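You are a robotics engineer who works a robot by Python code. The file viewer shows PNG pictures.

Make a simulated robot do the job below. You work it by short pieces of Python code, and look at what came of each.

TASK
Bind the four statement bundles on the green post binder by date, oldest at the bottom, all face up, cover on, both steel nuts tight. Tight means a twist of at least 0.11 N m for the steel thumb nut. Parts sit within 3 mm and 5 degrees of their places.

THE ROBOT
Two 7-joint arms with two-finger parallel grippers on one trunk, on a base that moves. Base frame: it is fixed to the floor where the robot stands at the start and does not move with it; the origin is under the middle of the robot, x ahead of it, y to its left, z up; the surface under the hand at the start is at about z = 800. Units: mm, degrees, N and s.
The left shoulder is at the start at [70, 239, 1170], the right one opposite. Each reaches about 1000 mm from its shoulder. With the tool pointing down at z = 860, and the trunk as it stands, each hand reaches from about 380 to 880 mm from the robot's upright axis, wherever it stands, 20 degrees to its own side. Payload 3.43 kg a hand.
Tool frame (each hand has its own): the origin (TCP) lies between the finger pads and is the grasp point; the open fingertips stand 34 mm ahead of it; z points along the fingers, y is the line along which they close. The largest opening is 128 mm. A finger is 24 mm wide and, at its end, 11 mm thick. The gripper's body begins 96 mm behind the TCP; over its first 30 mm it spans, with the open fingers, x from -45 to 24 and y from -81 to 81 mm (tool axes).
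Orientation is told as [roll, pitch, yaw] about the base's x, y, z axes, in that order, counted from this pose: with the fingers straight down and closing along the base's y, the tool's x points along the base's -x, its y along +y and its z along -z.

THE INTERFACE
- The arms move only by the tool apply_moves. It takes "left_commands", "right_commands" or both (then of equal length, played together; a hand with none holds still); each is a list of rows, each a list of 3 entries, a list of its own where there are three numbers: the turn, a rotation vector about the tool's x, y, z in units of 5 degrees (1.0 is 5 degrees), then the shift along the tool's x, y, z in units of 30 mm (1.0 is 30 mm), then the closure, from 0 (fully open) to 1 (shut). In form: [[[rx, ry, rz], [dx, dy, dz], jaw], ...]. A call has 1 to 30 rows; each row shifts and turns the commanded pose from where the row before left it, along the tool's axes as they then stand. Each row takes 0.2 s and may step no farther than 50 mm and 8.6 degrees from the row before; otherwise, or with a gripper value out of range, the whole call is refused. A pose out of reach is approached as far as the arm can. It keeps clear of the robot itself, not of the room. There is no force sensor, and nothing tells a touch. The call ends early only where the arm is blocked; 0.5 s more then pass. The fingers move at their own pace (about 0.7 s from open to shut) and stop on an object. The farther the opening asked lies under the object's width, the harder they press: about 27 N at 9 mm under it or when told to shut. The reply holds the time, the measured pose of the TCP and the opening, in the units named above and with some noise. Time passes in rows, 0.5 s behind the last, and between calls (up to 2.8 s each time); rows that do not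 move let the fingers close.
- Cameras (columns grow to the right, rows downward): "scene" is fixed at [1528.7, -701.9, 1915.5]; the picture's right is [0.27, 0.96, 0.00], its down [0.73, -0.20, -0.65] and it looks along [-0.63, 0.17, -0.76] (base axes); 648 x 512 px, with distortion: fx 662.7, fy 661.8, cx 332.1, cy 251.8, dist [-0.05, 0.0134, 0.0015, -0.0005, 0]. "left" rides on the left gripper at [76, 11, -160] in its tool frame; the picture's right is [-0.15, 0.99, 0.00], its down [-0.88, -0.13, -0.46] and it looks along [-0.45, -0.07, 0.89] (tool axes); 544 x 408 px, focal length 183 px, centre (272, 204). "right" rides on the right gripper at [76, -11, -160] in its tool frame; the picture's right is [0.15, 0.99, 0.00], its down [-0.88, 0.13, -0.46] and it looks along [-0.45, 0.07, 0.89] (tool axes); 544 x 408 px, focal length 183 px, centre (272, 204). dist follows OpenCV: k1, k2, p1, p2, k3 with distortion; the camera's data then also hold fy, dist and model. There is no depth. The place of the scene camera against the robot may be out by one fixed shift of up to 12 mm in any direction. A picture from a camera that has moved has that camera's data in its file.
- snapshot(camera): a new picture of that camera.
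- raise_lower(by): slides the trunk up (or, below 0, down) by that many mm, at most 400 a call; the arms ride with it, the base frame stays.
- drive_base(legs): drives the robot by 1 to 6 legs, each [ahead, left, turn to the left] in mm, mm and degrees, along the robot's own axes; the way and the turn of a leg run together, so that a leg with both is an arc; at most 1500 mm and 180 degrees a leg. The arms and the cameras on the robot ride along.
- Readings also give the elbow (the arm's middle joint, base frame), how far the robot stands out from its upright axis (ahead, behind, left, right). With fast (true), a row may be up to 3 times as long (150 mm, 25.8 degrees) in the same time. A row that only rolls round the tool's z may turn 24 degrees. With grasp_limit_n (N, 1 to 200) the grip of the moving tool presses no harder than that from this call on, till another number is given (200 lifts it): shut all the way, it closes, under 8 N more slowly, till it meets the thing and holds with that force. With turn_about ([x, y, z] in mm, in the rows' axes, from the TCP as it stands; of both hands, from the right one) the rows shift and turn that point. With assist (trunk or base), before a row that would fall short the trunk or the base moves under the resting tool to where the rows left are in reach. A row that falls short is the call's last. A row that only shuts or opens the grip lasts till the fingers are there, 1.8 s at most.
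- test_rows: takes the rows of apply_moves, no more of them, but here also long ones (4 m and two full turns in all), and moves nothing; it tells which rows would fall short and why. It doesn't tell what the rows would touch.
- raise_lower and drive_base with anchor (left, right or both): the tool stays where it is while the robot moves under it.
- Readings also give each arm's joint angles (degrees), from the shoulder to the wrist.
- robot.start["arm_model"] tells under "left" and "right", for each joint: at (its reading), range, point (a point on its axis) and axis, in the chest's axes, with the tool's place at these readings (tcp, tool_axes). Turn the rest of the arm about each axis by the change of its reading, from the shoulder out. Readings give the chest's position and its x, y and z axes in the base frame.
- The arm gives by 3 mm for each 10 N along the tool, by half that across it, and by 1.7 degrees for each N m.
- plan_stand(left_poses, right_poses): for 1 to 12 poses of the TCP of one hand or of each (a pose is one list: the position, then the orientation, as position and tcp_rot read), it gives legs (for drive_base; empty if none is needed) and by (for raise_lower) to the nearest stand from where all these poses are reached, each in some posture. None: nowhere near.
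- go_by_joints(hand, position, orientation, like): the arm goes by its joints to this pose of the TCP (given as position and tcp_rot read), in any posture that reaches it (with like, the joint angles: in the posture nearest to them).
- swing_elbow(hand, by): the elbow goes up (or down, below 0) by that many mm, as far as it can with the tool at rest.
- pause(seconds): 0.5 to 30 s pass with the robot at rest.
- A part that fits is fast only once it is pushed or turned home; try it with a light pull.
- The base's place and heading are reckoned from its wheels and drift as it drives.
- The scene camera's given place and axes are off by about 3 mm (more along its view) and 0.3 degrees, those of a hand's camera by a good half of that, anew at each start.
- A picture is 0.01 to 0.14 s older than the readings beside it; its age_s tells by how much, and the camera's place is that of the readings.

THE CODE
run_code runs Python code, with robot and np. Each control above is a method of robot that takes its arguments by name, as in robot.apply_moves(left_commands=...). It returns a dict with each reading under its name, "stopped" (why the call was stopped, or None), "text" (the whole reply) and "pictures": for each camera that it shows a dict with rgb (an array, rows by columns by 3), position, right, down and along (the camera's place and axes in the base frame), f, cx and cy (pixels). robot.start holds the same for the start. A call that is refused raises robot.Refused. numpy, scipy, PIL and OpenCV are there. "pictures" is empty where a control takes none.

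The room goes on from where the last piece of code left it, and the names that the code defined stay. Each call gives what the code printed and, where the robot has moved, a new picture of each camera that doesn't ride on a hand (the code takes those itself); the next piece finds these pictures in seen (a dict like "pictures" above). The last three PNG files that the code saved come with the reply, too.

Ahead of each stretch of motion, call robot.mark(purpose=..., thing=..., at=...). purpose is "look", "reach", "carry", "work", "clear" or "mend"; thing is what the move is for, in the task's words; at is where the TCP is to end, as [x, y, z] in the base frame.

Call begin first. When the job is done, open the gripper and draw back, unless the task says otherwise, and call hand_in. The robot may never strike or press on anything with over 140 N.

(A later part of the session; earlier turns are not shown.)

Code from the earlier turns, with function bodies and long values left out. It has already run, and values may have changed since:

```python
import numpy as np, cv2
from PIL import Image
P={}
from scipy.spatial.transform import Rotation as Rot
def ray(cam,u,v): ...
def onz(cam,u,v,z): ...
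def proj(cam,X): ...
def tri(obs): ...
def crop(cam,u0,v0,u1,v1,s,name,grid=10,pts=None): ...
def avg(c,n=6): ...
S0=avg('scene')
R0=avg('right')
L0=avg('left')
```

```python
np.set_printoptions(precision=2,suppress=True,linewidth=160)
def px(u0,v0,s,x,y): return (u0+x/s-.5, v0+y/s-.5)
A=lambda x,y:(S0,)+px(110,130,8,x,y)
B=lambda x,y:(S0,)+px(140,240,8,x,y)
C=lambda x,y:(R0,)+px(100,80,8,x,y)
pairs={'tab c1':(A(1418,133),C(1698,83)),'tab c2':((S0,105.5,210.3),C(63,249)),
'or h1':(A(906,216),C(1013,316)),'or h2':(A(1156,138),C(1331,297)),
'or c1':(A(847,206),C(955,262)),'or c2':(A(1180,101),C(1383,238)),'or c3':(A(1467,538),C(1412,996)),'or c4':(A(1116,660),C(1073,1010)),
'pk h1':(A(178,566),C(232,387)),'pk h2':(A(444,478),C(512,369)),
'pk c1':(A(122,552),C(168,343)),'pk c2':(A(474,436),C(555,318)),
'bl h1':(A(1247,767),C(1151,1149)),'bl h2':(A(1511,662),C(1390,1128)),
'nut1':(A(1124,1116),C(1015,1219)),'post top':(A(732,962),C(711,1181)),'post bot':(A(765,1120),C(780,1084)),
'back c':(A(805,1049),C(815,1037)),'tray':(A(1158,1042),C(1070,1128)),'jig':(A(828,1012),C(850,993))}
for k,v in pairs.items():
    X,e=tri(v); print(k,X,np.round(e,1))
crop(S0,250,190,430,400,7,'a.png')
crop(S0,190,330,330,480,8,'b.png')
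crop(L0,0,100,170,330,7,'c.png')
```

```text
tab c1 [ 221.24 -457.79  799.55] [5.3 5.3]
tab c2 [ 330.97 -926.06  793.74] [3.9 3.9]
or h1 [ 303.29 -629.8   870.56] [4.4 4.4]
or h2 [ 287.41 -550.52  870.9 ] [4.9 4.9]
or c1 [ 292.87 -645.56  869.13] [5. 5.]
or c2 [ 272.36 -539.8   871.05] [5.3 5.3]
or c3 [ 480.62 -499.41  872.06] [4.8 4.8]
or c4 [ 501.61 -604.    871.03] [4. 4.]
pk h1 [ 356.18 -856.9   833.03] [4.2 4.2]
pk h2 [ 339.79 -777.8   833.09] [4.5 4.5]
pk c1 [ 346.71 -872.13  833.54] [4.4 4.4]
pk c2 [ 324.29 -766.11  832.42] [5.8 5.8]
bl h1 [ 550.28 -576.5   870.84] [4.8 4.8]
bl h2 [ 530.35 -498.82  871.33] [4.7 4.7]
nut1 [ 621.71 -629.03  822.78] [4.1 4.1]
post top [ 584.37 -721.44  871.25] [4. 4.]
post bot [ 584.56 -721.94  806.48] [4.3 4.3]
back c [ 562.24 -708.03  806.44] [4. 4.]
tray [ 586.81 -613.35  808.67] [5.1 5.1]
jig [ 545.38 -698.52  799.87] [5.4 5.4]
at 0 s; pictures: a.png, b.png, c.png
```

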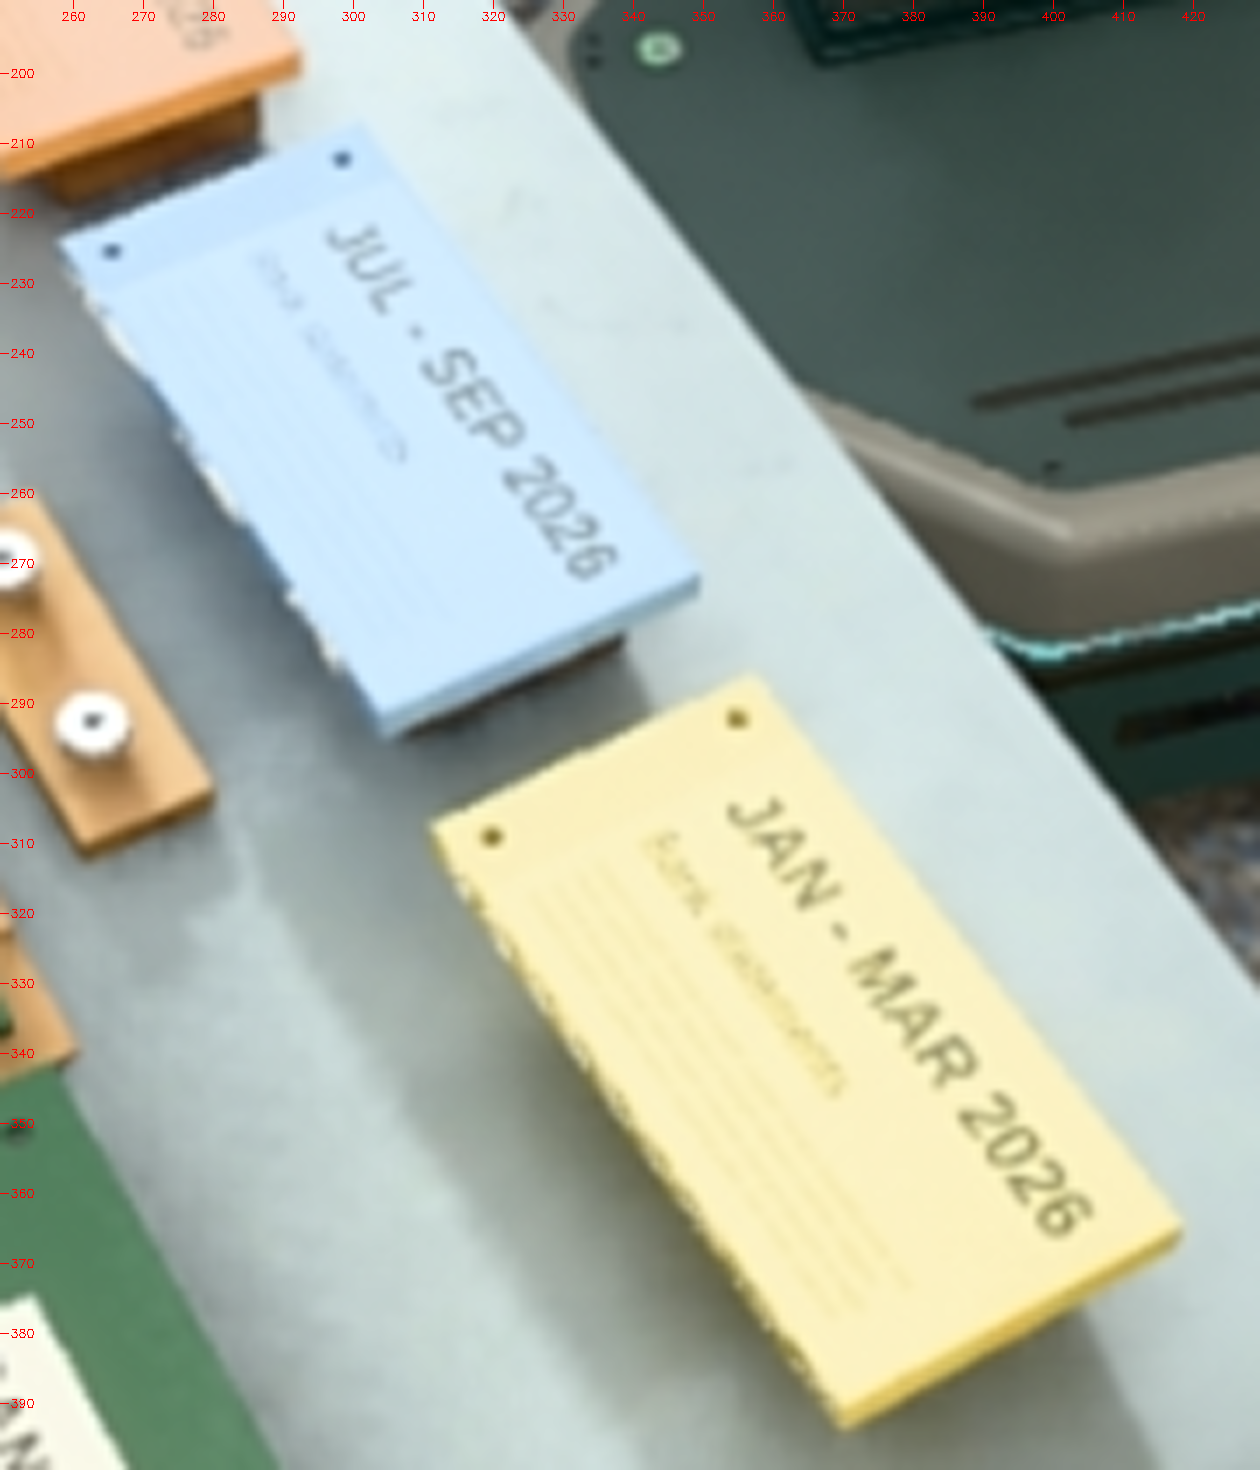

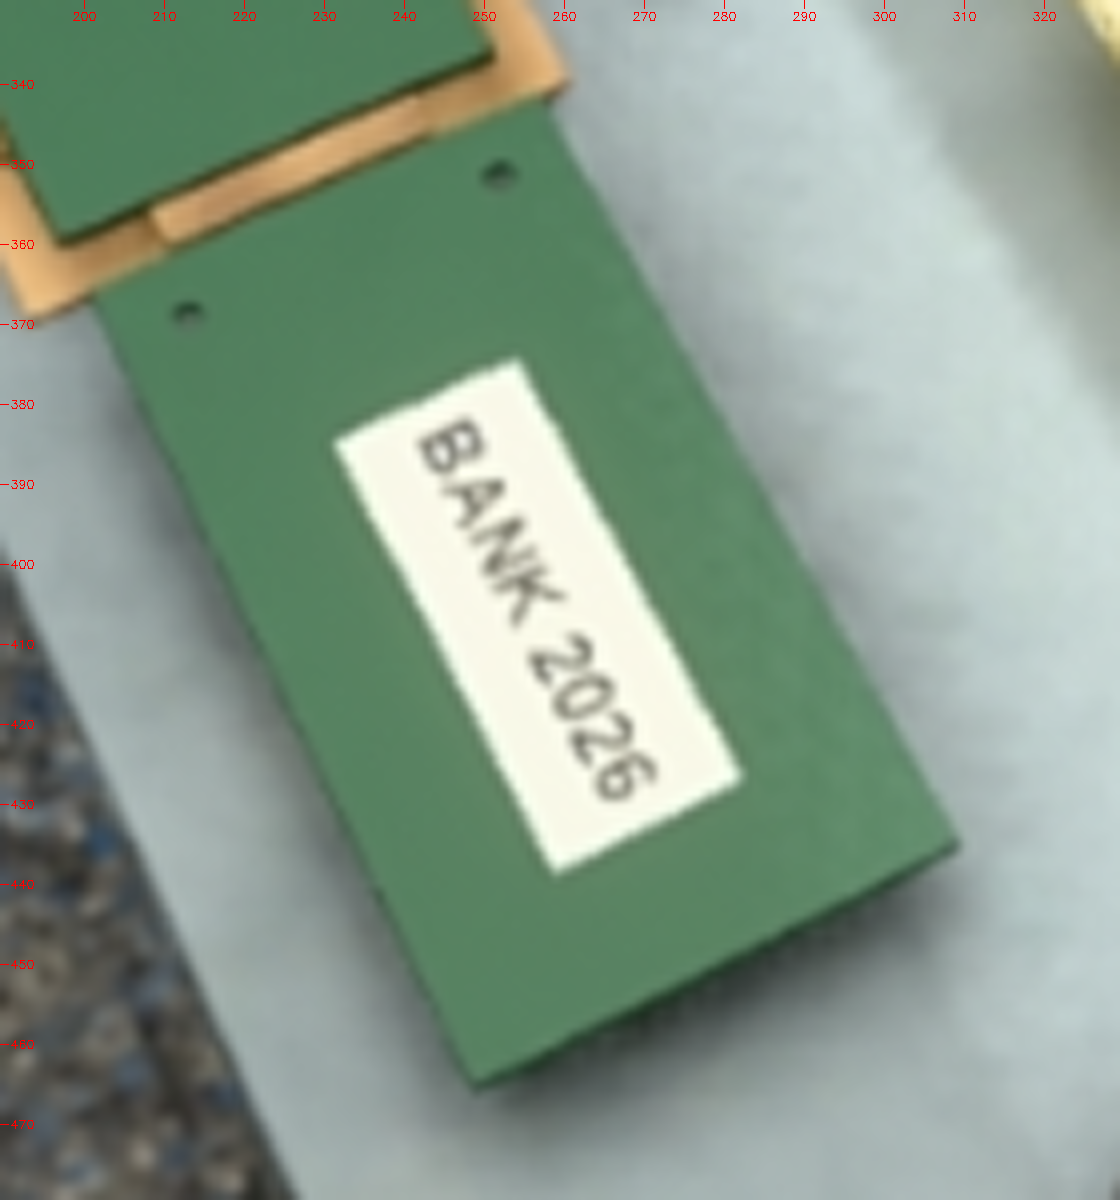

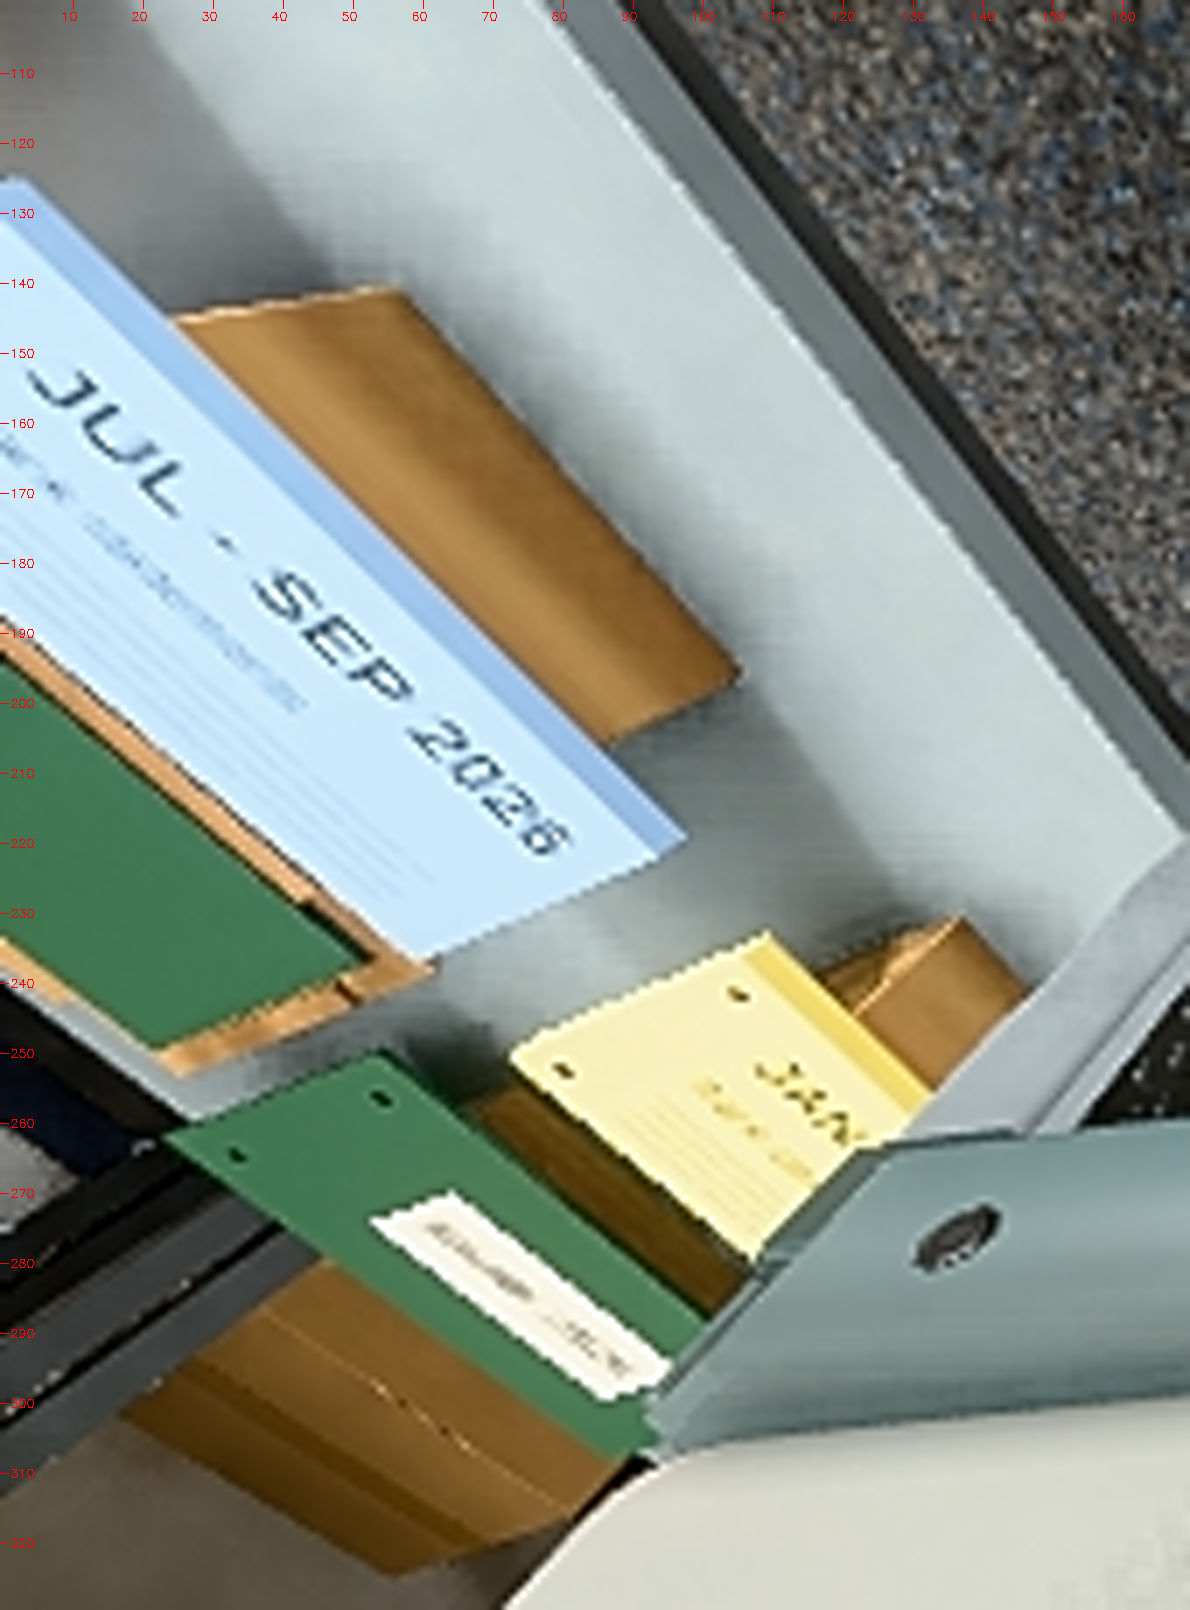

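```python
from scipy.optimize import least_squares
D=lambda x,y:(S0,)+px(250,190,7,x,y)
E=lambda x,y:(S0,)+px(190,330,8,x,y)
F=lambda x,y:(L0,)+px(0,100,7,x,y)
pairs.update({'ye h1':(D(491,836),F(563,1071)),'ye h2':(D(737,718),F(738,994)),'ye c1':(D(427,823),F(508,1056)),'ye c2':(D(755,672),F(742,943)),
'bl c3':(D(700,574),F(656,858)),'bl c4':(D(380,717),F(416,969)),
'cv h1':(E(189,314),F(237,1155)),'cv h2':(E(499,175),F(380,1098)),'cv c1':(E(92,291),F(160,1137)),'cv c2':(E(546,97),F(376,1047)),
'lab1':(E(332,440),F(368,1220)),'lab2':(E(519,356),F(452,1191)),'lab4':(E(555,877),F(607,1401)),
'back c3':(B(894,769),F(367,958)),'back c4':(B(462,960),F(155,1050))})
def adj(cam,p):
    q=dict(cam); R=Rot.from_rotvec(np.radians(p[3:6])).as_matrix()
    q['position']=np.array(cam['position'])+p[:3]
    for k in ['right','down','along']: q[k]=R@np.array(cam[k])
    return q
names=list(pairs); X0=np.array([tri(pairs[k])[0] for k in names])
cams=[S0,R0,L0]
def idx(c): return [i for i,k in enumerate(cams) if k is c][0]
def res(p):
    cs=[adj(c,p[6*i:6*i+6]) for i,c in enumerate(cams)]; X=p[18:].reshape(-1,3); r=[]
    for n,x in zip(names,X):
        for c,u,v in pairs[n]: r+=list((proj(cs[idx(c)],x)[0]-[u,v])/0.35)
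    r+=list(p[:3]/8)+list(p[3:6]/.25)+list(p[6:9]/1.2)+list(p[9:12]/.2)+list(p[12:15]/1.2)+list(p[15:18]/.2)
    return np.array(r)
sol=least_squares(res,np.r_[np.zeros(18),X0.ravel()],loss='soft_l1')
print(sol.x[:18].reshape(3,6))
for n,x,r in zip(names,sol.x[18:].reshape(-1,3),sol.fun[:-18].reshape(-1,4)*.35): print(n,x,r)
Sp=sol.x[:6]; S=adj(S0,Sp)
```

```text
[[ 1.65  4.78  0.61  0.13 -0.02 -0.1 ]
 [-0.01 -0.03  0.01 -0.06  0.04  0.1 ]
 [-0.03 -0.07 -0.03  0.02 -0.04 -0.09]]
tab c1 [ 220.57 -452.65  796.96] [ 0.05 -0.01 -0.05 -0.01]
tab c2 [ 332.19 -919.47  796.9 ] [-0.12 -0.07  0.1   0.02]
or h1 [ 304.01 -625.2   871.66] [-0.26 -0.02  0.19  0.04]
or h2 [ 287.82 -545.98  870.59] [-0.08  0.01  0.07  0.02]
or c1 [ 293.81 -640.72  870.59] [ 0.04  0.01 -0.03 -0.01]
or c2 [ 272.7  -535.17  870.54] [ 0.09 -0.01 -0.07 -0.02]
or c3 [ 481.36 -494.71  870.89] [ 0.04 -0.01 -0.05 -0.01]
or c4 [ 502.06 -599.34  870.86] [-0.26  0.01  0.3   0.06]
pk h1 [ 357.09 -850.78  835.65] [-0.02 -0.01  0.01  0.  ]
pk h2 [ 340.72 -772.21  835.44] [-0.02 -0.01  0.02  0.  ]
pk c1 [ 347.76 -865.8   836.28] [ 0.1   0.05 -0.08 -0.02]
pk c2 [ 325.61 -759.94  835.11] [ 0.77  0.12 -0.39 -0.07]
bl h1 [ 550.87 -572.    870.36] [ 0.1  -0.01 -0.12 -0.03]
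bl h2 [ 531.23 -494.13  870.22] [ 0.03 -0.01 -0.04 -0.01]
nut1 [ 622.21 -624.31  822.49] [-0.11  0.    0.16  0.04]
post top [ 584.44 -716.58  871.61] [-0.12 -0.02  0.14  0.03]
post bot [ 584.75 -717.11  806.83] [-0.06 -0.01  0.08  0.02]
back c [ 562.5  -703.11  806.77] [-0.18 -0.02  0.24  0.05]
tray [ 587.29 -608.92  808.33] [ 0.14 -0.01 -0.2  -0.04]
jig [ 545.62 -694.03  800.32] [ 0.27  0.02 -0.41 -0.07]
ye h1 [ 796.47 -515.87  869.99] [ 0.06  0.05 -0.07 -0.03]
ye h2 [ 774.9  -438.29  869.75] [-0.01 -0.01  0.01  0.01]
ye c1 [ 787.59 -531.5   869.45] [ 0.27  0.23 -0.32 -0.14]
ye c2 [ 757.84 -428.26  867.01] [-0.29 -0.2   0.31  0.13]
bl c3 [ 721.7  -433.58  869.91] [-0.06 -0.06  0.06  0.03]
bl c4 [ 748.95 -535.53  870.75] [ 0.17  0.16 -0.17 -0.09]
cv h1 [ 847.12 -737.63  826.37] [ 0.12  0.13 -0.17 -0.09]
cv h2 [ 828.43 -659.75  826.45] [ 0.03  0.03 -0.04 -0.02]
cv c1 [ 834.34 -759.25  826.9 ] [-0.17 -0.19  0.25  0.12]
cv c2 [ 807.17 -644.97  824.52] [-0.39 -0.38  0.88  0.21]
lab1 [ 888.73 -711.03  826.02] [ 0.  0. -0. -0.]
lab2 [ 878.49 -664.86  826.41] [-0.01 -0.01  0.02  0.01]
lab4 [1008.93 -682.55  826.21] [ 0.11  0.08 -0.21 -0.1 ]
back c3 [ 777.72 -653.06  804.41] [ 0.07  0.07 -0.09 -0.05]
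back c4 [ 805.71 -765.17  806.74] [-0.03 -0.03  0.04  0.02]
at 0 s; pictures: none, as the robot has not moved
```

```python
def sz(o,z): return onz(S,o[1],o[2],z)
def rect(name,obs,z):
    Q=np.array([sz(o,z) for o in obs]); print(name); print(Q)
    c=Q[:4].mean(0); d=(Q[2]-Q[1]+Q[3]-Q[0])/2; w=(Q[1]-Q[0]+Q[2]-Q[3])/2
    print(' centre',c,'len',np.linalg.norm(d),'wid',np.linalg.norm(w),'yaw',np.degrees(np.arctan2(d[1],d[0])),np.degrees(np.arctan2(-w[0],w[1])))
    if len(Q)>4:
        h=Q[5]-Q[4]; m=(Q[4]+Q[5])/2; print(' holes',np.linalg.norm(h),np.degrees(np.arctan2(-h[0],h[1])),m,(c-m)@d/np.linalg.norm(d),(c-m)@w/np.linalg.norm(w))
rect('ye',[D(427,823),D(755,672),D(1186,1224),D(844,1410),D(491,836),D(737,718)],870.3)
rect('bl',[D(55,239),D(360,120),D(700,574),D(380,717),D(112,251),D(342,159)],870.3)
rect('or',[A(847,206),A(1180,101),A(1467,538),A(1116,660),A(906,216),A(1156,138)],870.5)
rect('pk',[A(122,552),A(474,436),A(717,912),A(338,1052),A(178,566),A(444,478)],835.5)
rect('cv',[E(92,291),E(546,97),E(962,843),E(474,1085),E(189,314),E(499,175)],826.3)
rect('back',[B(157,329),B(565,169),B(894,769),B(462,960),B(241,350),B(525,240)],806.8)
print('post tops',sz(B(197,192),871.6),sz(B(492,82),871.6))
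print('nuts',sz(B(884,237),822.5),sz(B(986,424),822.5))
print('nut dia',np.linalg.norm(sz(B(841,240),822.5)-sz(B(928,240),822.5)))
rect('tray',[B(772,223),B(918,162),B(1126,497),B(977,566)],808.3)
# thickness
for n,a,b,z in [('ye',D(844,1410),D(846,1431),870.3),('or',A(1116,660),A(1121,691),870.5),('pk',A(338,1052),A(347,1079),835.5),('bl',D(380,717),D(384,741),870.3),('cv',E(474,1085),E(476,1093),826.3),('back',B(462,960),B(464,969),806.8)]:
    X=sz(a,z); zs=np.arange(z-20,z,.1); e=[np.linalg.norm(proj(S,[X[0],X[1],q])[0]-b[1:]) for q in zs]; print(n,'thick',z-zs[np.argmin(e)],min(e))
print('tower top',sz((S0,478,371),1000),sz((S0,478,371),1050),'tower base',sz((S0,456,437),850))
print('knob',sz((S0,345,484),830))
print('table edge',[sz((S0,u,v),797) for u,v in [(287.3,146),(566,511),(105.5,210),(241,511)]])
```

```text
ye
[[ 787.5  -532.05  870.3 ]
 [ 760.89 -428.74  870.3 ]
 [ 964.88 -373.57  870.3 ]
 [ 992.78 -475.79  870.3 ]
 [ 796.53 -516.05  870.3 ]
 [ 775.31 -438.46  870.3 ]]
 centre [ 876.51 -452.54  870.3 ] len 212.08194957596177 wid 106.31798203563152 yaw 15.231374530344816 14.856244858466317
 holes 80.44306054658841 15.290838472473524 [ 785.92 -477.25  870.3 ] 93.90441745112618 0.6634475571796765
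bl
[[ 541.08 -587.95  870.3 ]
 [ 515.91 -484.74  870.3 ]
 [ 722.16 -433.64  870.3 ]
 [ 748.11 -535.73  870.3 ]
 [ 550.76 -571.99  870.3 ]
 [ 531.15 -494.28  870.3 ]]
 centre [ 631.81 -510.52  870.3 ] len 212.99882582819635 wid 105.7858289699532 yaw 14.038019930395368 13.981472540825546
 holes 80.14365156797604 14.166731089855954 [ 540.96 -533.14  870.3 ] 93.6316279895526 0.00020371558543940687
or
[[ 293.57 -640.87  870.5 ]
 [ 272.55 -535.45  870.5 ]
 [ 480.92 -494.8   870.5 ]
 [ 501.78 -598.82  870.5 ]
 [ 302.82 -624.59  870.5 ]
 [ 287.66 -545.83  870.5 ]]
 centre [ 387.21 -567.49  870.5 ] len 212.3520988823369 wid 106.7923407244782 yaw 11.23071683779344 11.306138202440883
 holes 80.20265972653615 10.895272867867858 [ 295.24 -585.21  870.5 ] 93.65552005155017 -0.6491715285471461
pk
[[ 346.59 -866.21  835.5 ]
 [ 325.06 -761.72  835.5 ]
 [ 532.68 -718.46  835.5 ]
 [ 555.45 -823.25  835.5 ]
 [ 356.89 -850.84  835.5 ]
 [ 340.75 -772.23  835.5 ]]
 centre [ 439.95 -792.41  835.5 ] len 212.65711417863454 wid 106.96025178502083 yaw 11.696376550158393 11.952160051841782
 holes 80.24545443079695 11.607449766527651 [ 348.82 -811.54  835.5 ] 93.11418103645259 -0.16192667430122348
cv
[[ 834.44 -759.09  826.3 ]
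 [ 809.39 -644.54  826.3 ]
 [1024.64 -594.92  826.3 ]
 [1050.78 -708.9   826.3 ]
 [ 846.73 -737.86  826.3 ]
 [ 828.24 -659.84  826.3 ]]
 centre [ 929.81 -676.86  826.3 ] len 221.48735595743355 wid 117.09508766676485 yaw 13.021362457151028 12.625160488523377
 holes 80.1782893893218 13.329029699827483 [ 837.48 -698.85  826.3 ] 94.90625232024186 1.278354545750759
back
[[ 589.14 -816.57  806.8 ]
 [ 562.64 -702.8   806.8 ]
 [ 779.12 -653.31  806.8 ]
 [ 805.82 -765.17  806.8 ]
 [ 602.29 -795.65  806.8 ]
 [ 584.74 -717.05  806.8 ]]
 centre [ 684.18 -734.46  806.8 ] len 222.37764477838874 wid 115.91097654635857 yaw 13.112118100526562 13.268673932892126
 holes 80.53343381129422 12.585036036565569 [ 593.51 -756.35  806.8 ] 93.26956283246334 0.4960770298515272
post tops [ 601.62 -795.03  871.6 ] [ 584.5  -716.41  871.6 ]
nuts [ 622.58 -624.21  822.5 ] [ 691.23 -610.6   822.5 ]
nut dia 23.19353811028728
tray
[[ 597.9  -651.58  808.3 ]
 [ 587.16 -609.28  808.3 ]
 [ 713.3  -579.28  808.3 ]
 [ 724.63 -620.94  808.3 ]]
 centre [ 655.75 -615.27  808.3 ] len 130.01493644771367 wid 43.4035557395187 yaw 13.484701612882372 14.724535135848274
ye thick 10.599999999997863 0.5850421247641024
or thick 12.399999999998272 0.14253503886571853
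pk thick 11.399999999998045 0.08303589731804703
bl thick 11.299999999998022 0.42714423048040795
cv thick 4.1999999999964075 0.04085245348675637
back thick 4.099999999996385 0.04582923270897988
tower top [1071.74 -327.45 1000.  ] [1096.77 -347.63 1050.  ] tower base [1106.97 -355.98  850.  ]
knob [1127.35 -560.32  830.  ]
table edge [array([ 220.45, -451.39,  797.  ]), array([1261.27, -210.8 ,  797.  ]), array([ 331.51, -919.21,  797.  ]), array([1113.39, -737.08,  797.  ])]
at 0 s; pictures: none, as the robot has not moved
```

```python
AM=robot.start['arm_model']
def Rz(d): return Rot.from_euler('z',d,degrees=True).as_matrix()
R_ref=np.diag([-1.,1,-1])
def Rtool(rpy): return Rot.from_euler('xyz',rpy,degrees=True).as_matrix()@R_ref
def rpy_of(R): return Rot.from_matrix(R@R_ref.T).as_euler('xyz',degrees=True)
def fk(hand,q):
    m=AM[hand]; T=np.eye(4); pts=[]
    for i in range(7):
        ax=np.array(m['axis'][i]);ax=ax/np.linalg.norm(ax);p=np.array(m['point'][i])
        pts.append(T[:3,:3]@p+T[:3,3])
        R=Rot.from_rotvec(ax*np.radians(q[i]-m['at'][i])).as_matrix()
        M=np.eye(4);M[:3,:3]=R;M[:3,3]=p-R@p;T=T@M
    return T[:3,:3]@m['tcp']+T[:3,3],T[:3,:3]@np.array(m['tool_axes']).T,pts
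def ik(hand,p,R,q0,elz):
    m=AM[hand]; rg=np.array(m['range'])
    def f(q):
        a,b,pts=fk(hand,q)
        return np.r_[a-p,Rot.from_matrix(b@R.T).as_rotvec()*300,(pts[3][2]-elz)*.02]
    s=least_squares(f,np.clip(q0,rg[:,0]+1,rg[:,1]-1),bounds=(rg[:,0],rg[:,1]))
    return s.x,np.linalg.norm(s.fun[:6]),fk(hand,s.x)[2][3]
TH=13.0; ea=np.array([np.cos(np.radians(TH)),np.sin(np.radians(TH)),0]); en=np.array([ea[1],-ea[0],0])
targets={'ye':(876.5,-452.5,895),'bl':(631.8,-510.5,895),'or':(387.2,-567.5,895),'pk':(440,-792.4,860),'cv':(929.8,-676.9,850),'bind':(684.2,-734.5,842),'bindhi':(684.2,-734.5,930),'nut':(622.6,-624.2,850),'p1':(601.6,-795,895),'p2':(584.5,-716.4,895)}
def evalstand(hand,a0,n0,hd,dz=0,elz=50):
    b=a0*ea+n0*en; print('stand',hand,a0,n0,hd,b)
    q0=np.array([70,40,-80,70,90,-90,120.]) if hand=='left' else np.array([70,40,-80,70,90,-90,40.])
    for k,t in targets.items():
        p=Rz(-hd)@(np.array(t)-b)-[7,-2,1169+dz]; R=Rz(-hd)@Rtool([0,0,TH])
        q,e,el=ik(hand,p,R,q0,elz); print('  ',k,q.round(0),round(e,1),el.round(0))
evalstand('left',260,170,-77)
evalstand('left',300,170,-62)
evalstand('right',700,170,-77)
for h in ['left','right']:
    print(robot.plan_stand(**{h+'_poses':[list(t)+[0,0,TH] for t in targets.values()]})['text'])
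```

```text
stand left 260 170 -77 [ 291.58 -107.16    0.  ]
   ye [ 126.   77. -139.  115.   91.  -75.  125.] 0.0 [176. 654.  50.]
   bl [ 102.   50. -113.  129.   88.  -75.  167.] 0.0 [359. 552.  50.]
   or [  60.   13.  -62.  112.   69. -115.  172.] 41.2 [ 443.  309. -196.]
   pk [  99.    3. -121.   66.  112.  -66.  146.] 0.0 [493. 235.  50.]
   cv [ 103.   45. -133.   66.  114.  -64.  102.] 0.0 [382. 528.  50.]
   bind [ 100.   30. -124.   79.  105.  -64.  133.] 0.0 [449. 431.  50.]
   bindhi [  99.   34. -107.   81.   99.  -80.  135.] 0.0 [435. 456.  50.]
   nut [ 100.   38. -119.  107.   92.  -67.  157.] 0.0 [420. 480.  50.]
   p1 [  99.   19. -115.   68.  107.  -73.  134.] 0.0 [478. 354.  50.]
   p2 [  99.   27. -111.   89.   98.  -74.  149.] 0.0 [457. 412.  50.]
stand left 300 170 -62 [330.55 -98.16   0.  ]
   ye [ 103.   52. -114.  109.   93.  -75.  129.] 0.0 [347. 563.  50.]
   bl [  98.   26. -107.  116.   91.  -75.  164.] 0.0 [463. 399.  50.]
   or [  64.   -9.  -70.   98.   66. -115.  172.] 4.3 [ 448.  143. -170.]
   pk [ 83. -23. -91.  34.  85. -85. 133.] 5.9 [445.  44. -46.]
   cv [ 100.   15. -143.   49.  135.  -63.   93.] 0.0 [483. 333.  50.]
   bind [  99.    1. -130.   59.  122.  -62.  122.] 0.0 [492. 221.  50.]
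   bindhi [  98.    6. -108.   61.  105.  -80.  127.] 0.0 [493. 259.  50.]
   nut [  98.   12. -116.   92.   98.  -66.  151.] 0.0 [488. 305.  50.]
   p1 [ 100.  -16. -139.   37.  140.  -71.  114.] 0.0 [470. 105.  50.]
   p2 [  98.    1. -111.   70.  106.  -73.  140.] 0.0 [492. 217.  50.]
stand right 700 170 -77 [720.3   -8.18   0.  ]
   ye [  97.    9. -105.  111.   92.  -75.   11.] 0.0 [ 492. -271.   50.]
   bl [ 100.   45. -110.  128.   88.  -75.   -7.] 0.0 [ 390. -516.   50.]
   or [ 118.   74. -131.  119.   90.  -75.  -48.] 0.0 [ 200. -642.   50.]
   pk [ 102.   44. -127.   70.  109.  -67.  -71.] 0.0 [ 387. -519.   50.]
   cv [  99.   -4. -126.   60.  119.  -64.  -35.] 0.0 [ 489. -180.   50.]
   bind [  99.   26. -123.   79.  105.  -64.  -43.] 0.0 [ 461. -399.   50.]
   bindhi [  98.   30. -106.   81.   99.  -80.  -41.] 0.0 [ 449. -425.   50.]
   nut [ 101.   41. -119.  107.   92.  -67.  -26.] 0.0 [ 406. -495.   50.]
   p1 [  99.   32. -116.   69.  106.  -73.  -57.] 0.0 [ 442. -439.   50.]
   p2 [ 100.   42. -113.   90.   98.  -74.  -44.] 0.0 [ 403. -500.   50.]
legs: [[150.0, -150.0, 0.0], [0.0, 0.0, -90.0]]
by: 0.0
legs: [[375.0, 0.0, 0.0]]
by: 0.0
at 0 s; pictures: scene
```

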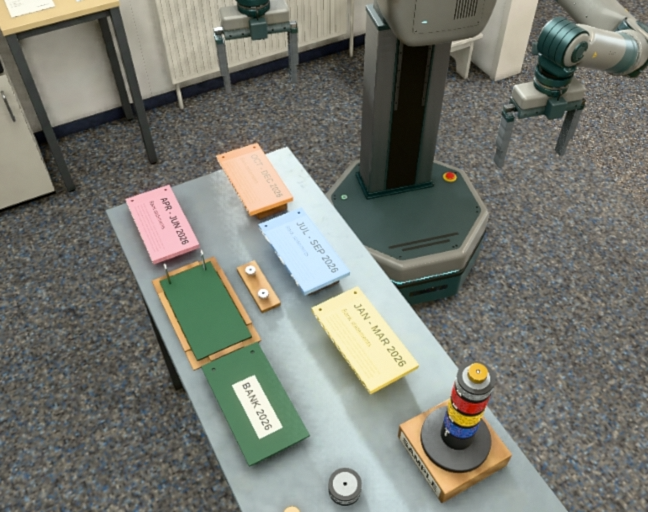

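```python
def evalxy(hand,x,y,hd,dz=0,elz=80):
    b=np.array([x,y,0.]); print('stand',hand,x,y,hd,'a,n',b@ea,b@en,dz)
    q0=np.array(robot.start['right_joint angles'])
    for k,t in targets.items():
        p=Rz(-hd)@(np.array(t)-b)-[7,-2,1169+dz]; R=Rz(-hd)@Rtool([0,0,TH])
        q,e,el=ik(hand,p,R,q0,elz); print('  ',k,q.round(0),round(e,1),el.round(0))
evalxy('right',420,0,0)
evalxy('right',420,-30,-10)
evalxy('right',450,-30,-20)
evalxy('right',450,0,-20,80)
```

```text
stand right 420 0 0 a,n 409.2354272097988 94.4794428244233 0
   ye [-48. 108.  33. 121.  92. -69.  29.] 0.0 [ 195. -639.   80.]
   bl [ 64. 118. -84. 144.  83. -70.  15.] 3.0 [ -87. -631.   79.]
   or [  34.  147. -113.  138.   90.  -20.  -33.] 0.2 [-137. -495.  278.]
   pk [  71.  133. -104.   97.  101.  -62.  -54.] 0.0 [-193. -570.   80.]
   cv [ 122.   74. -147.   82.  103.  -66.  -13.] 0.0 [ 193. -645.   48.]
   bind [ 51. 110. -82. 102.  98. -59. -23.] 0.0 [ -23. -650.   80.]
   bindhi [ 61. 114. -76. 103.  99. -75. -24.] 0.0 [ -58. -641.   80.]
   nut [ 64. 120. -94. 126.  85. -62.  -6.] 0.0 [-101. -625.   80.]
   p1 [ 64. 119. -88.  95. 101. -68. -39.] 0.0 [ -96. -627.   80.]
   p2 [ 69. 125. -91. 112.  95. -69. -27.] 0.0 [-140. -606.   80.]
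stand right 420 -30 -10 a,n 402.48689557948285 123.71054476798037 0
   ye [-66. 125.  51. 117.  94. -67.  33.] 0.0 [ 316. -575.   91.]
   bl [ 19. 103. -38. 144.  84. -69.  25.] 10.9 [  65. -659.   83.]
   or [  75.  146. -100.  144.   84.  -70.  -25.] 9.6 [-261. -505.   80.]
   pk [ 67. 123. -96. 106.  96. -62. -43.] 0.0 [-126. -613.   80.]
   cv [-66. 125.  34.  80. 113. -58. -11.] 0.0 [ 315. -578.   83.]
   bind [  6. 103. -36. 105.  96. -59. -14.] 0.0 [  84. -659.   80.]
   bindhi [ 30. 103. -43. 107.  98. -75. -15.] 0.0 [  48. -659.   80.]
   nut [ 39. 106. -66. 129.  83. -62.   5.] 0.0 [  20. -657.   80.]
   p1 [ 48. 108. -70. 101.  99. -69. -29.] 0.0 [  -5. -653.   80.]
   p2 [ 57. 112. -77. 117.  93. -69. -17.] 0.0 [ -43. -645.   80.]
stand right 450 -30 -20 a,n 431.7179975230399 130.4590763982963 0
   ye [-66. 138.  49. 115.  98. -61.  32.] 0.0 [ 381. -504.  120.]
   bl [-33. 104.  16. 144.  83. -71.  28.] 5.1 [ 152. -651.   78.]
   or [ 73. 134. -95. 144.  84. -70. -22.] 12.9 [-195. -569.   79.]
   pk [ 57. 113. -85. 106.  96. -62. -41.] 0.0 [ -48. -644.   80.]
   cv [-66. 143.  25.  78. 128. -50. -18.] 0.0 [ 396. -487.  117.]
   bind [ 127.   81. -147.  104.   90.  -69.  -13.] 0.0 [ 148. -658.   29.]
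   bindhi [-23. 102.  11. 106.  98. -75. -14.] 0.0 [ 135. -654.   80.]
   nut [ -8. 103. -18. 128.  84. -62.   6.] 0.0 [ 109. -657.   80.]
   p1 [ 10. 102. -31. 101.  99. -69. -28.] 0.0 [  80. -659.   80.]
   p2 [ 31. 104. -50. 117.  93. -69. -16.] 0.0 [  43. -659.   80.]
stand right 450 0 -20 a,n 438.46652915335585 101.22797445473925 80
   ye [-66. 145.  32. 110.  98. -43.  28.] 0.0 [ 408. -467.  124.]
   bl [ 119.   82. -147.  138.   71.  -69.   24.] 0.0 [ 145. -659.   15.]
   or [  67.  125. -108.  138.   70.  -56.  -16.] 0.0 [-141. -605.   80.]
   pk [ 32. 106. -78.  96. 103. -45. -47.] 0.0 [  26. -658.   80.]
   cv [ 101.   40. -147.   68.  124.  -50.  -22.] 0.0 [ 407. -496.   41.]
   bind [ 112.   76. -147.   95.   93.  -54.  -18.] 0.0 [ 190. -648.   23.]
   bindhi [ 127.   81. -147.   99.   93.  -70.  -18.] 0.0 [ 150. -657.   32.]
   nut [-38. 107.  -6. 119.  79. -45.   6.] 0.0 [ 167. -647.   80.]
   p1 [-24. 104. -13.  92. 105. -53. -35.] 0.0 [ 136. -654.   80.]
   p2 [  0. 103. -35. 109.  93. -54. -19.] 0.0 [  92. -659.   80.]
at 0 s; pictures: none, as the robot has not moved
```

```python
evalstand('left',170,160,-77,0,80)
evalstand('left',170,160,-90,0,80)
evalstand('left',200,150,-90,0,120)
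evalxy('right',380,30,0,0,120)
evalxy('right',400,40,-10,0,120)
```

```text
stand left 170 160 -77 [ 201.64 -117.66    0.  ]
   ye [ 134.   80. -147.  103.   94.  -75.  109.] 0.0 [152. 660.  44.]
   bl [ 114.   59. -128.  125.   90.  -69.  152.] 0.0 [296. 596.  80.]
   or [  60.   24.  -60.  120.   73. -115.  172.] 19.8 [ 423.  393. -184.]
   pk [ 103.   10. -131.   71.  118.  -60.  139.] 0.0 [486. 290.  80.]
   cv [ 102.   41. -147.   48.  133.  -64.   81.] 0.0 [397. 512.  44.]
   bind [ 106.   32. -139.   75.  118.  -57.  119.] 0.0 [434. 448.  80.]
   bindhi [ 106.   38. -120.   77.  107.  -74.  123.] 0.0 [412. 485.  80.]
   nut [ 108.   44. -130.  105.   97.  -60.  145.] 0.0 [384. 520.  80.]
   p1 [ 104.   23. -129.   66.  117.  -67.  123.] 0.0 [463. 387.  80.]
   p2 [ 105.   34. -121.   88.  104.  -68.  139.] 0.0 [430. 456.  80.]
stand left 170 160 -90 [ 201.64 -117.66    0.  ]
   ye [ 43. 107. -63. 108.  96. -69. 106.] 0.0 [ 11. 660.  80.]
   bl [ 135.   80. -147.  133.   87.  -76.  153.] 0.0 [151. 661.  45.]
   or [  50.   40.  -48.  128.   75. -115.  172.] 42.0 [ 345.  498. -203.]
   pk [ 105.   31. -128.   86.  107.  -61.  150.] 0.0 [440. 438.  80.]
   cv [ 112.   65. -147.   61.  118.  -64.   88.] 0.0 [261. 622.  50.]
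   bind [ 112.   53. -142.   87.  107.  -58.  126.] 0.0 [331. 571.  80.]
   bindhi [ 113.   58. -126.   89.  103.  -75.  128.] 0.0 [300. 593.  80.]
   nut [ 118.   62. -142.  114.   91.  -61.  149.] 0.0 [271. 611.  80.]
   p1 [ 108.   45. -128.   81.  108.  -68.  132.] 0.0 [378. 526.  80.]
   p2 [ 111.   53. -127.  100.   99.  -69.  144.] 0.0 [333. 569.  80.]
stand left 200 150 -90 [ 228.62 -101.17    0.  ]
   ye [ 20. 109. -46. 111. 100. -61. 110.] 0.0 [ 45. 654. 120.]
   bl [ 132.   72. -147.  133.   88.  -70.  158.] 0.0 [193. 645.  77.]
   or [  52.   36.  -50.  125.   73. -115.  172.] 44.8 [ 367.  472. -204.]
   pk [ 111.   20. -143.   82.  122.  -52.  144.] 0.0 [457. 373. 120.]
   cv [ 112.   63. -147.   63.  118.  -63.   92.] 0.0 [273. 614.  55.]
   bind [ 113.   47. -147.   86.  113.  -54.  127.] 0.0 [358. 542.  97.]
   bindhi [ 119.   51. -139.   88.  111.  -67.  128.] 0.0 [328. 560. 120.]
   nut [ 120.   55. -147.  113.   95.  -55.  151.] 0.0 [307. 581. 108.]
   p1 [ 113.   36. -143.   79.  120.  -59.  128.] 0.0 [405. 476. 120.]
   p2 [ 116.   45. -138.   98.  107.  -60.  144.] 0.0 [363. 529. 120.]
stand right 380 30 0 a,n 377.0091562487053 56.25029870711165 0
   ye [-45. 115.  23. 112.  99. -61.  21.] 0.0 [ 224. -619.  120.]
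   bl [ 45. 116. -70. 137.  87. -62.  12.] 0.0 [ -38. -637.  120.]
   or [  50.  147. -104.  134.   91.  -41.  -31.] 0.2 [-202. -497.  214.]
   pk [  56.  125. -101.   91.  113.  -53.  -58.] 0.0 [-122. -605.  120.]
   cv [ 115.   67. -147.   68.  114.  -64.  -23.] 0.0 [ 245. -624.   55.]
   bind [ 13. 109. -56.  92. 114. -49. -32.] 0.0 [  58. -650.  120.]
   bindhi [ 34. 112. -60.  94. 108. -67. -29.] 0.0 [   5. -645.  120.]
   nut [ 43. 115. -79. 118.  93. -53.  -9.] 0.0 [ -35. -638.  120.]
   p1 [ 40. 114. -76.  86. 114. -60. -45.] 0.0 [ -22. -640.  120.]
   p2 [ 52. 120. -82. 104. 103. -61. -31.] 0.0 [ -76. -625.  120.]
stand right 400 40 -10 a,n 398.7460680878487 51.00561914613659 0
   ye [-58. 125.  37. 108. 101. -61.  19.] 0.0 [ 305. -574.  120.]
   bl [ 16. 108. -39. 135.  88. -62.  13.] 0.0 [  58. -650.  120.]
   or [ 66. 138. -96. 135.  88. -62. -27.] 0.0 [-208. -545.  120.]
   pk [ 43. 116. -85.  90. 114. -53. -56.] 0.0 [ -39. -636.  120.]
   cv [ 109.   52. -147.   62.  124.  -61.  -27.] 0.0 [ 340. -562.   66.]
   bind [-24. 111. -19.  90. 116. -49. -32.] 0.0 [ 153. -641.  120.]
   bindhi [ -1. 108. -23.  92. 109. -67. -29.] 0.0 [  99. -649.  120.]
   nut [ 14. 109. -48. 116.  94. -53.  -8.] 0.0 [  60. -650.  120.]
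   p1 [  9. 109. -45.  85. 115. -60. -44.] 0.0 [  70. -650.  120.]
   p2 [ 31. 111. -60. 103. 104. -61. -29.] 0.0 [  14. -647.  120.]
at 0 s; pictures: none, as the robot has not moved
```

```python
def ikm(hand,p,R,q0):
    m=AM[hand]; rg=np.array(m['range'],float).copy(); rg[1,0]=98
    def f(q):
        a,b,pts=fk(hand,q)
        mg=np.minimum(q-rg[:,0],rg[:,1]-q)
        return np.r_[a-p,Rot.from_matrix(b@R.T).as_rotvec()*300,np.maximum(0,30-mg)*.03]
    s=least_squares(f,np.clip(q0,rg[:,0]+1,rg[:,1]-1),bounds=(rg[:,0],rg[:,1]))
    q=s.x; return q,np.linalg.norm(s.fun[:6]),fk(hand,q)[2][3],np.minimum(q-rg[:,0],rg[:,1]-q).min()
def ev(x,y,hd,dz=0,v=False):
    b=np.array([x,y,0.]); out=[]
    for k,t in targets.items():
        p=Rz(-hd)@(np.array(t)-b)-[7,-2,1169+dz]; R=Rz(-hd)@Rtool([0,0,TH])
        q,e,el,mg=ikm('right',p,R,np.array([0,120,-20,110,100,-70,0.]))
        out.append(f'{k}:{mg:.0f}'+('!' if e>1 else ''))
        if v: print('   ',k,q.round(0),el.round(0))
    print(x,y,hd,dz,' '.join(out))
for x,y,hd in [(380,0,0),(380,40,0),(400,50,0),(420,70,0),(400,40,-6),(420,60,-6),(440,80,-6),(420,60,6)]:
    ev(x,y,hd)
ev(400,50,0,0,True)
```

```text
380 0 0 0 ye:23 bl:3 or:5 pk:22 cv:11 bind:22 bindhi:24 nut:21 p1:23 p2:24
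380 40 0 0 ye:24 bl:9 or:8 pk:24 cv:7 bind:19 bindhi:24 nut:24 p1:20 p2:24
400 50 0 0 ye:24 bl:9 or:7 pk:24 cv:11 bind:18 bindhi:24 nut:24 p1:19 p2:24
420 70 0 0 ye:24 bl:10 or:6 pk:24 cv:13 bind:17 bindhi:23 nut:24 p1:18 p2:24
400 40 -6 0 ye:18 bl:8 or:9 pk:22 cv:3 bind:21 bindhi:24 nut:24 p1:20 p2:24
420 60 -6 0 ye:22 bl:10 or:9 pk:24 cv:4 bind:20 bindhi:24 nut:24 p1:18 p2:24
440 80 -6 0 ye:24 bl:11 or:9 pk:24 cv:6 bind:18 bindhi:23 nut:24 p1:17 p2:24
420 60 6 0 ye:24 bl:9 or:2 pk:19 cv:18 bind:18 bindhi:24 nut:21 p1:24 p2:19
    ye [-35. 122.   4. 113. 106. -49.  15.] [ 225. -597.  174.]
    bl [ 29. 123. -66. 135.  89. -48.   7.] [ -20. -614.  188.]
    or [  18.  140. -108.  130.  135.   -9.  -72.] [ -40. -537.  290.]
    pk [  39.  123. -102.   86.  135.  -43.  -74.] [ -68. -614.  157.]
    cv [-55. 122.   3.  68. 138. -52. -35.] [ 272. -600.  106.]
    bind [ -9. 116. -53.  90. 137. -37. -49.] [ 112. -633.  163.]
    bindhi [  2. 122. -55.  91. 136. -47. -48.] [  77. -612.  210.]
    nut [  8. 122. -67. 116. 110. -29. -22.] [  51. -614.  206.]
    p1 [ 15. 117. -72.  83. 136. -48. -60.] [  30. -631.  168.]
    p2 [ 32. 122. -79. 101. 117. -48. -41.] [ -37. -615.  177.]
400 50 0 0 ye:24 bl:9 or:7 pk:24 cv:11 bind:18 bindhi:24 nut:24 p1:19 p2:24
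at 0 s; pictures: none, as the robot has not moved
```

```python
print('desk foot',onz(L0,367,160,0),onz(L0,420,143,0),'desk top',onz(L0,487,187,750),onz(L0,470,280,750),'cab',onz(L0,487,78,600),'tab leg',onz(L0,180,63,0))
def toolcam(hand='right'):
    s=1 if hand=='right' else -1
    return None
st=robot.snapshot(camera='right'); print(st['text']); 
p=np.array(st['right_position']);R=Rtool(st['right_tcp_rot']);c=st['pictures']['right']
print(R.T@(c['position']-p),R.T@c['right'],R.T@c['down'],R.T@c['along'])
pts=[proj(c,p+R@np.array([x,y,34]))[0] for x in (-12,12) for y in (-64,64,-75,75)]
print(np.array(pts))
crop(R0,160,150,240,230,14,'a.png',pts=pts)
crop(R0,315,165,395,245,14,'b.png',pts=pts)
crop(S0,480,60,620,180,10,'c.png')
```

```text
desk foot [942.62 563.67   0.  ] [881.25 886.66   0.  ] desk top [829.15 529.28 750.  ] [1199.98  605.53  750.  ] cab [571.36 584.1  600.  ] tab leg [ 268.81 -466.97    0.  ]
taken
Traceback (most recent call last):
  File "code10", line 7, in <module>
    p=np.array(st['right_position']);R=Rtool(st['right_tcp_rot']);c=st['pictures']['right']
               ~~^^^^^^^^^^^^^^^^^^
KeyError: 'right_position'
at 0 s; pictures: none, as the robot has not moved
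```

```python
print(st.keys())
p=np.array(robot.start['right_position']);R=Rtool(robot.start['right_tcp_rot']);c=robot.start['pictures'].get('right',R0)
print(R.T@(c['position']-p),R.T@c['right'],R.T@c['down'],R.T@c['along'])
ps=np.array([np.r_[q['position'],q['along']*100] for q in [robot.snapshot(camera='right')['pictures']['right'] for i in range(5)]]);print(ps)
pts=[proj(c,p+R@np.array([x,y,34]))[0] for x in (-12,12) for y in (-64,64,-75,75)]
print(np.array(pts))
crop(R0,160,150,240,230,14,'a.png',pts=pts)
crop(R0,315,165,395,245,14,'b.png',pts=pts)
crop(S0,480,60,620,180,10,'c.png')
```

```text
dict_keys(['stopped', 'text', 'taken', 'pictures'])
[  75.78  -10.71 -161.37] [0.14 0.99 0.  ] [-0.88  0.13 -0.46] [-0.45  0.06  0.89]
[[ 276.1  -536.   1281.9    44.9     6.83  -89.09]
 [ 276.1  -536.   1281.9    44.9     6.83  -89.09]
 [ 276.1  -536.   1281.9    44.9     6.83  -89.09]
 [ 276.1  -536.   1281.9    44.9     6.83  -89.09]
 [ 276.1  -536.   1281.9    44.9     6.83  -89.09]]
[[215.39 187.64]
 [323.54 201.98]
 [205.69 186.35]
 [332.45 203.17]
 [215.46 167.37]
 [329.27 183.27]
 [205.24 165.94]
 [338.63 184.58]]
at 0 s; pictures: a.png, b.png, c.png
```

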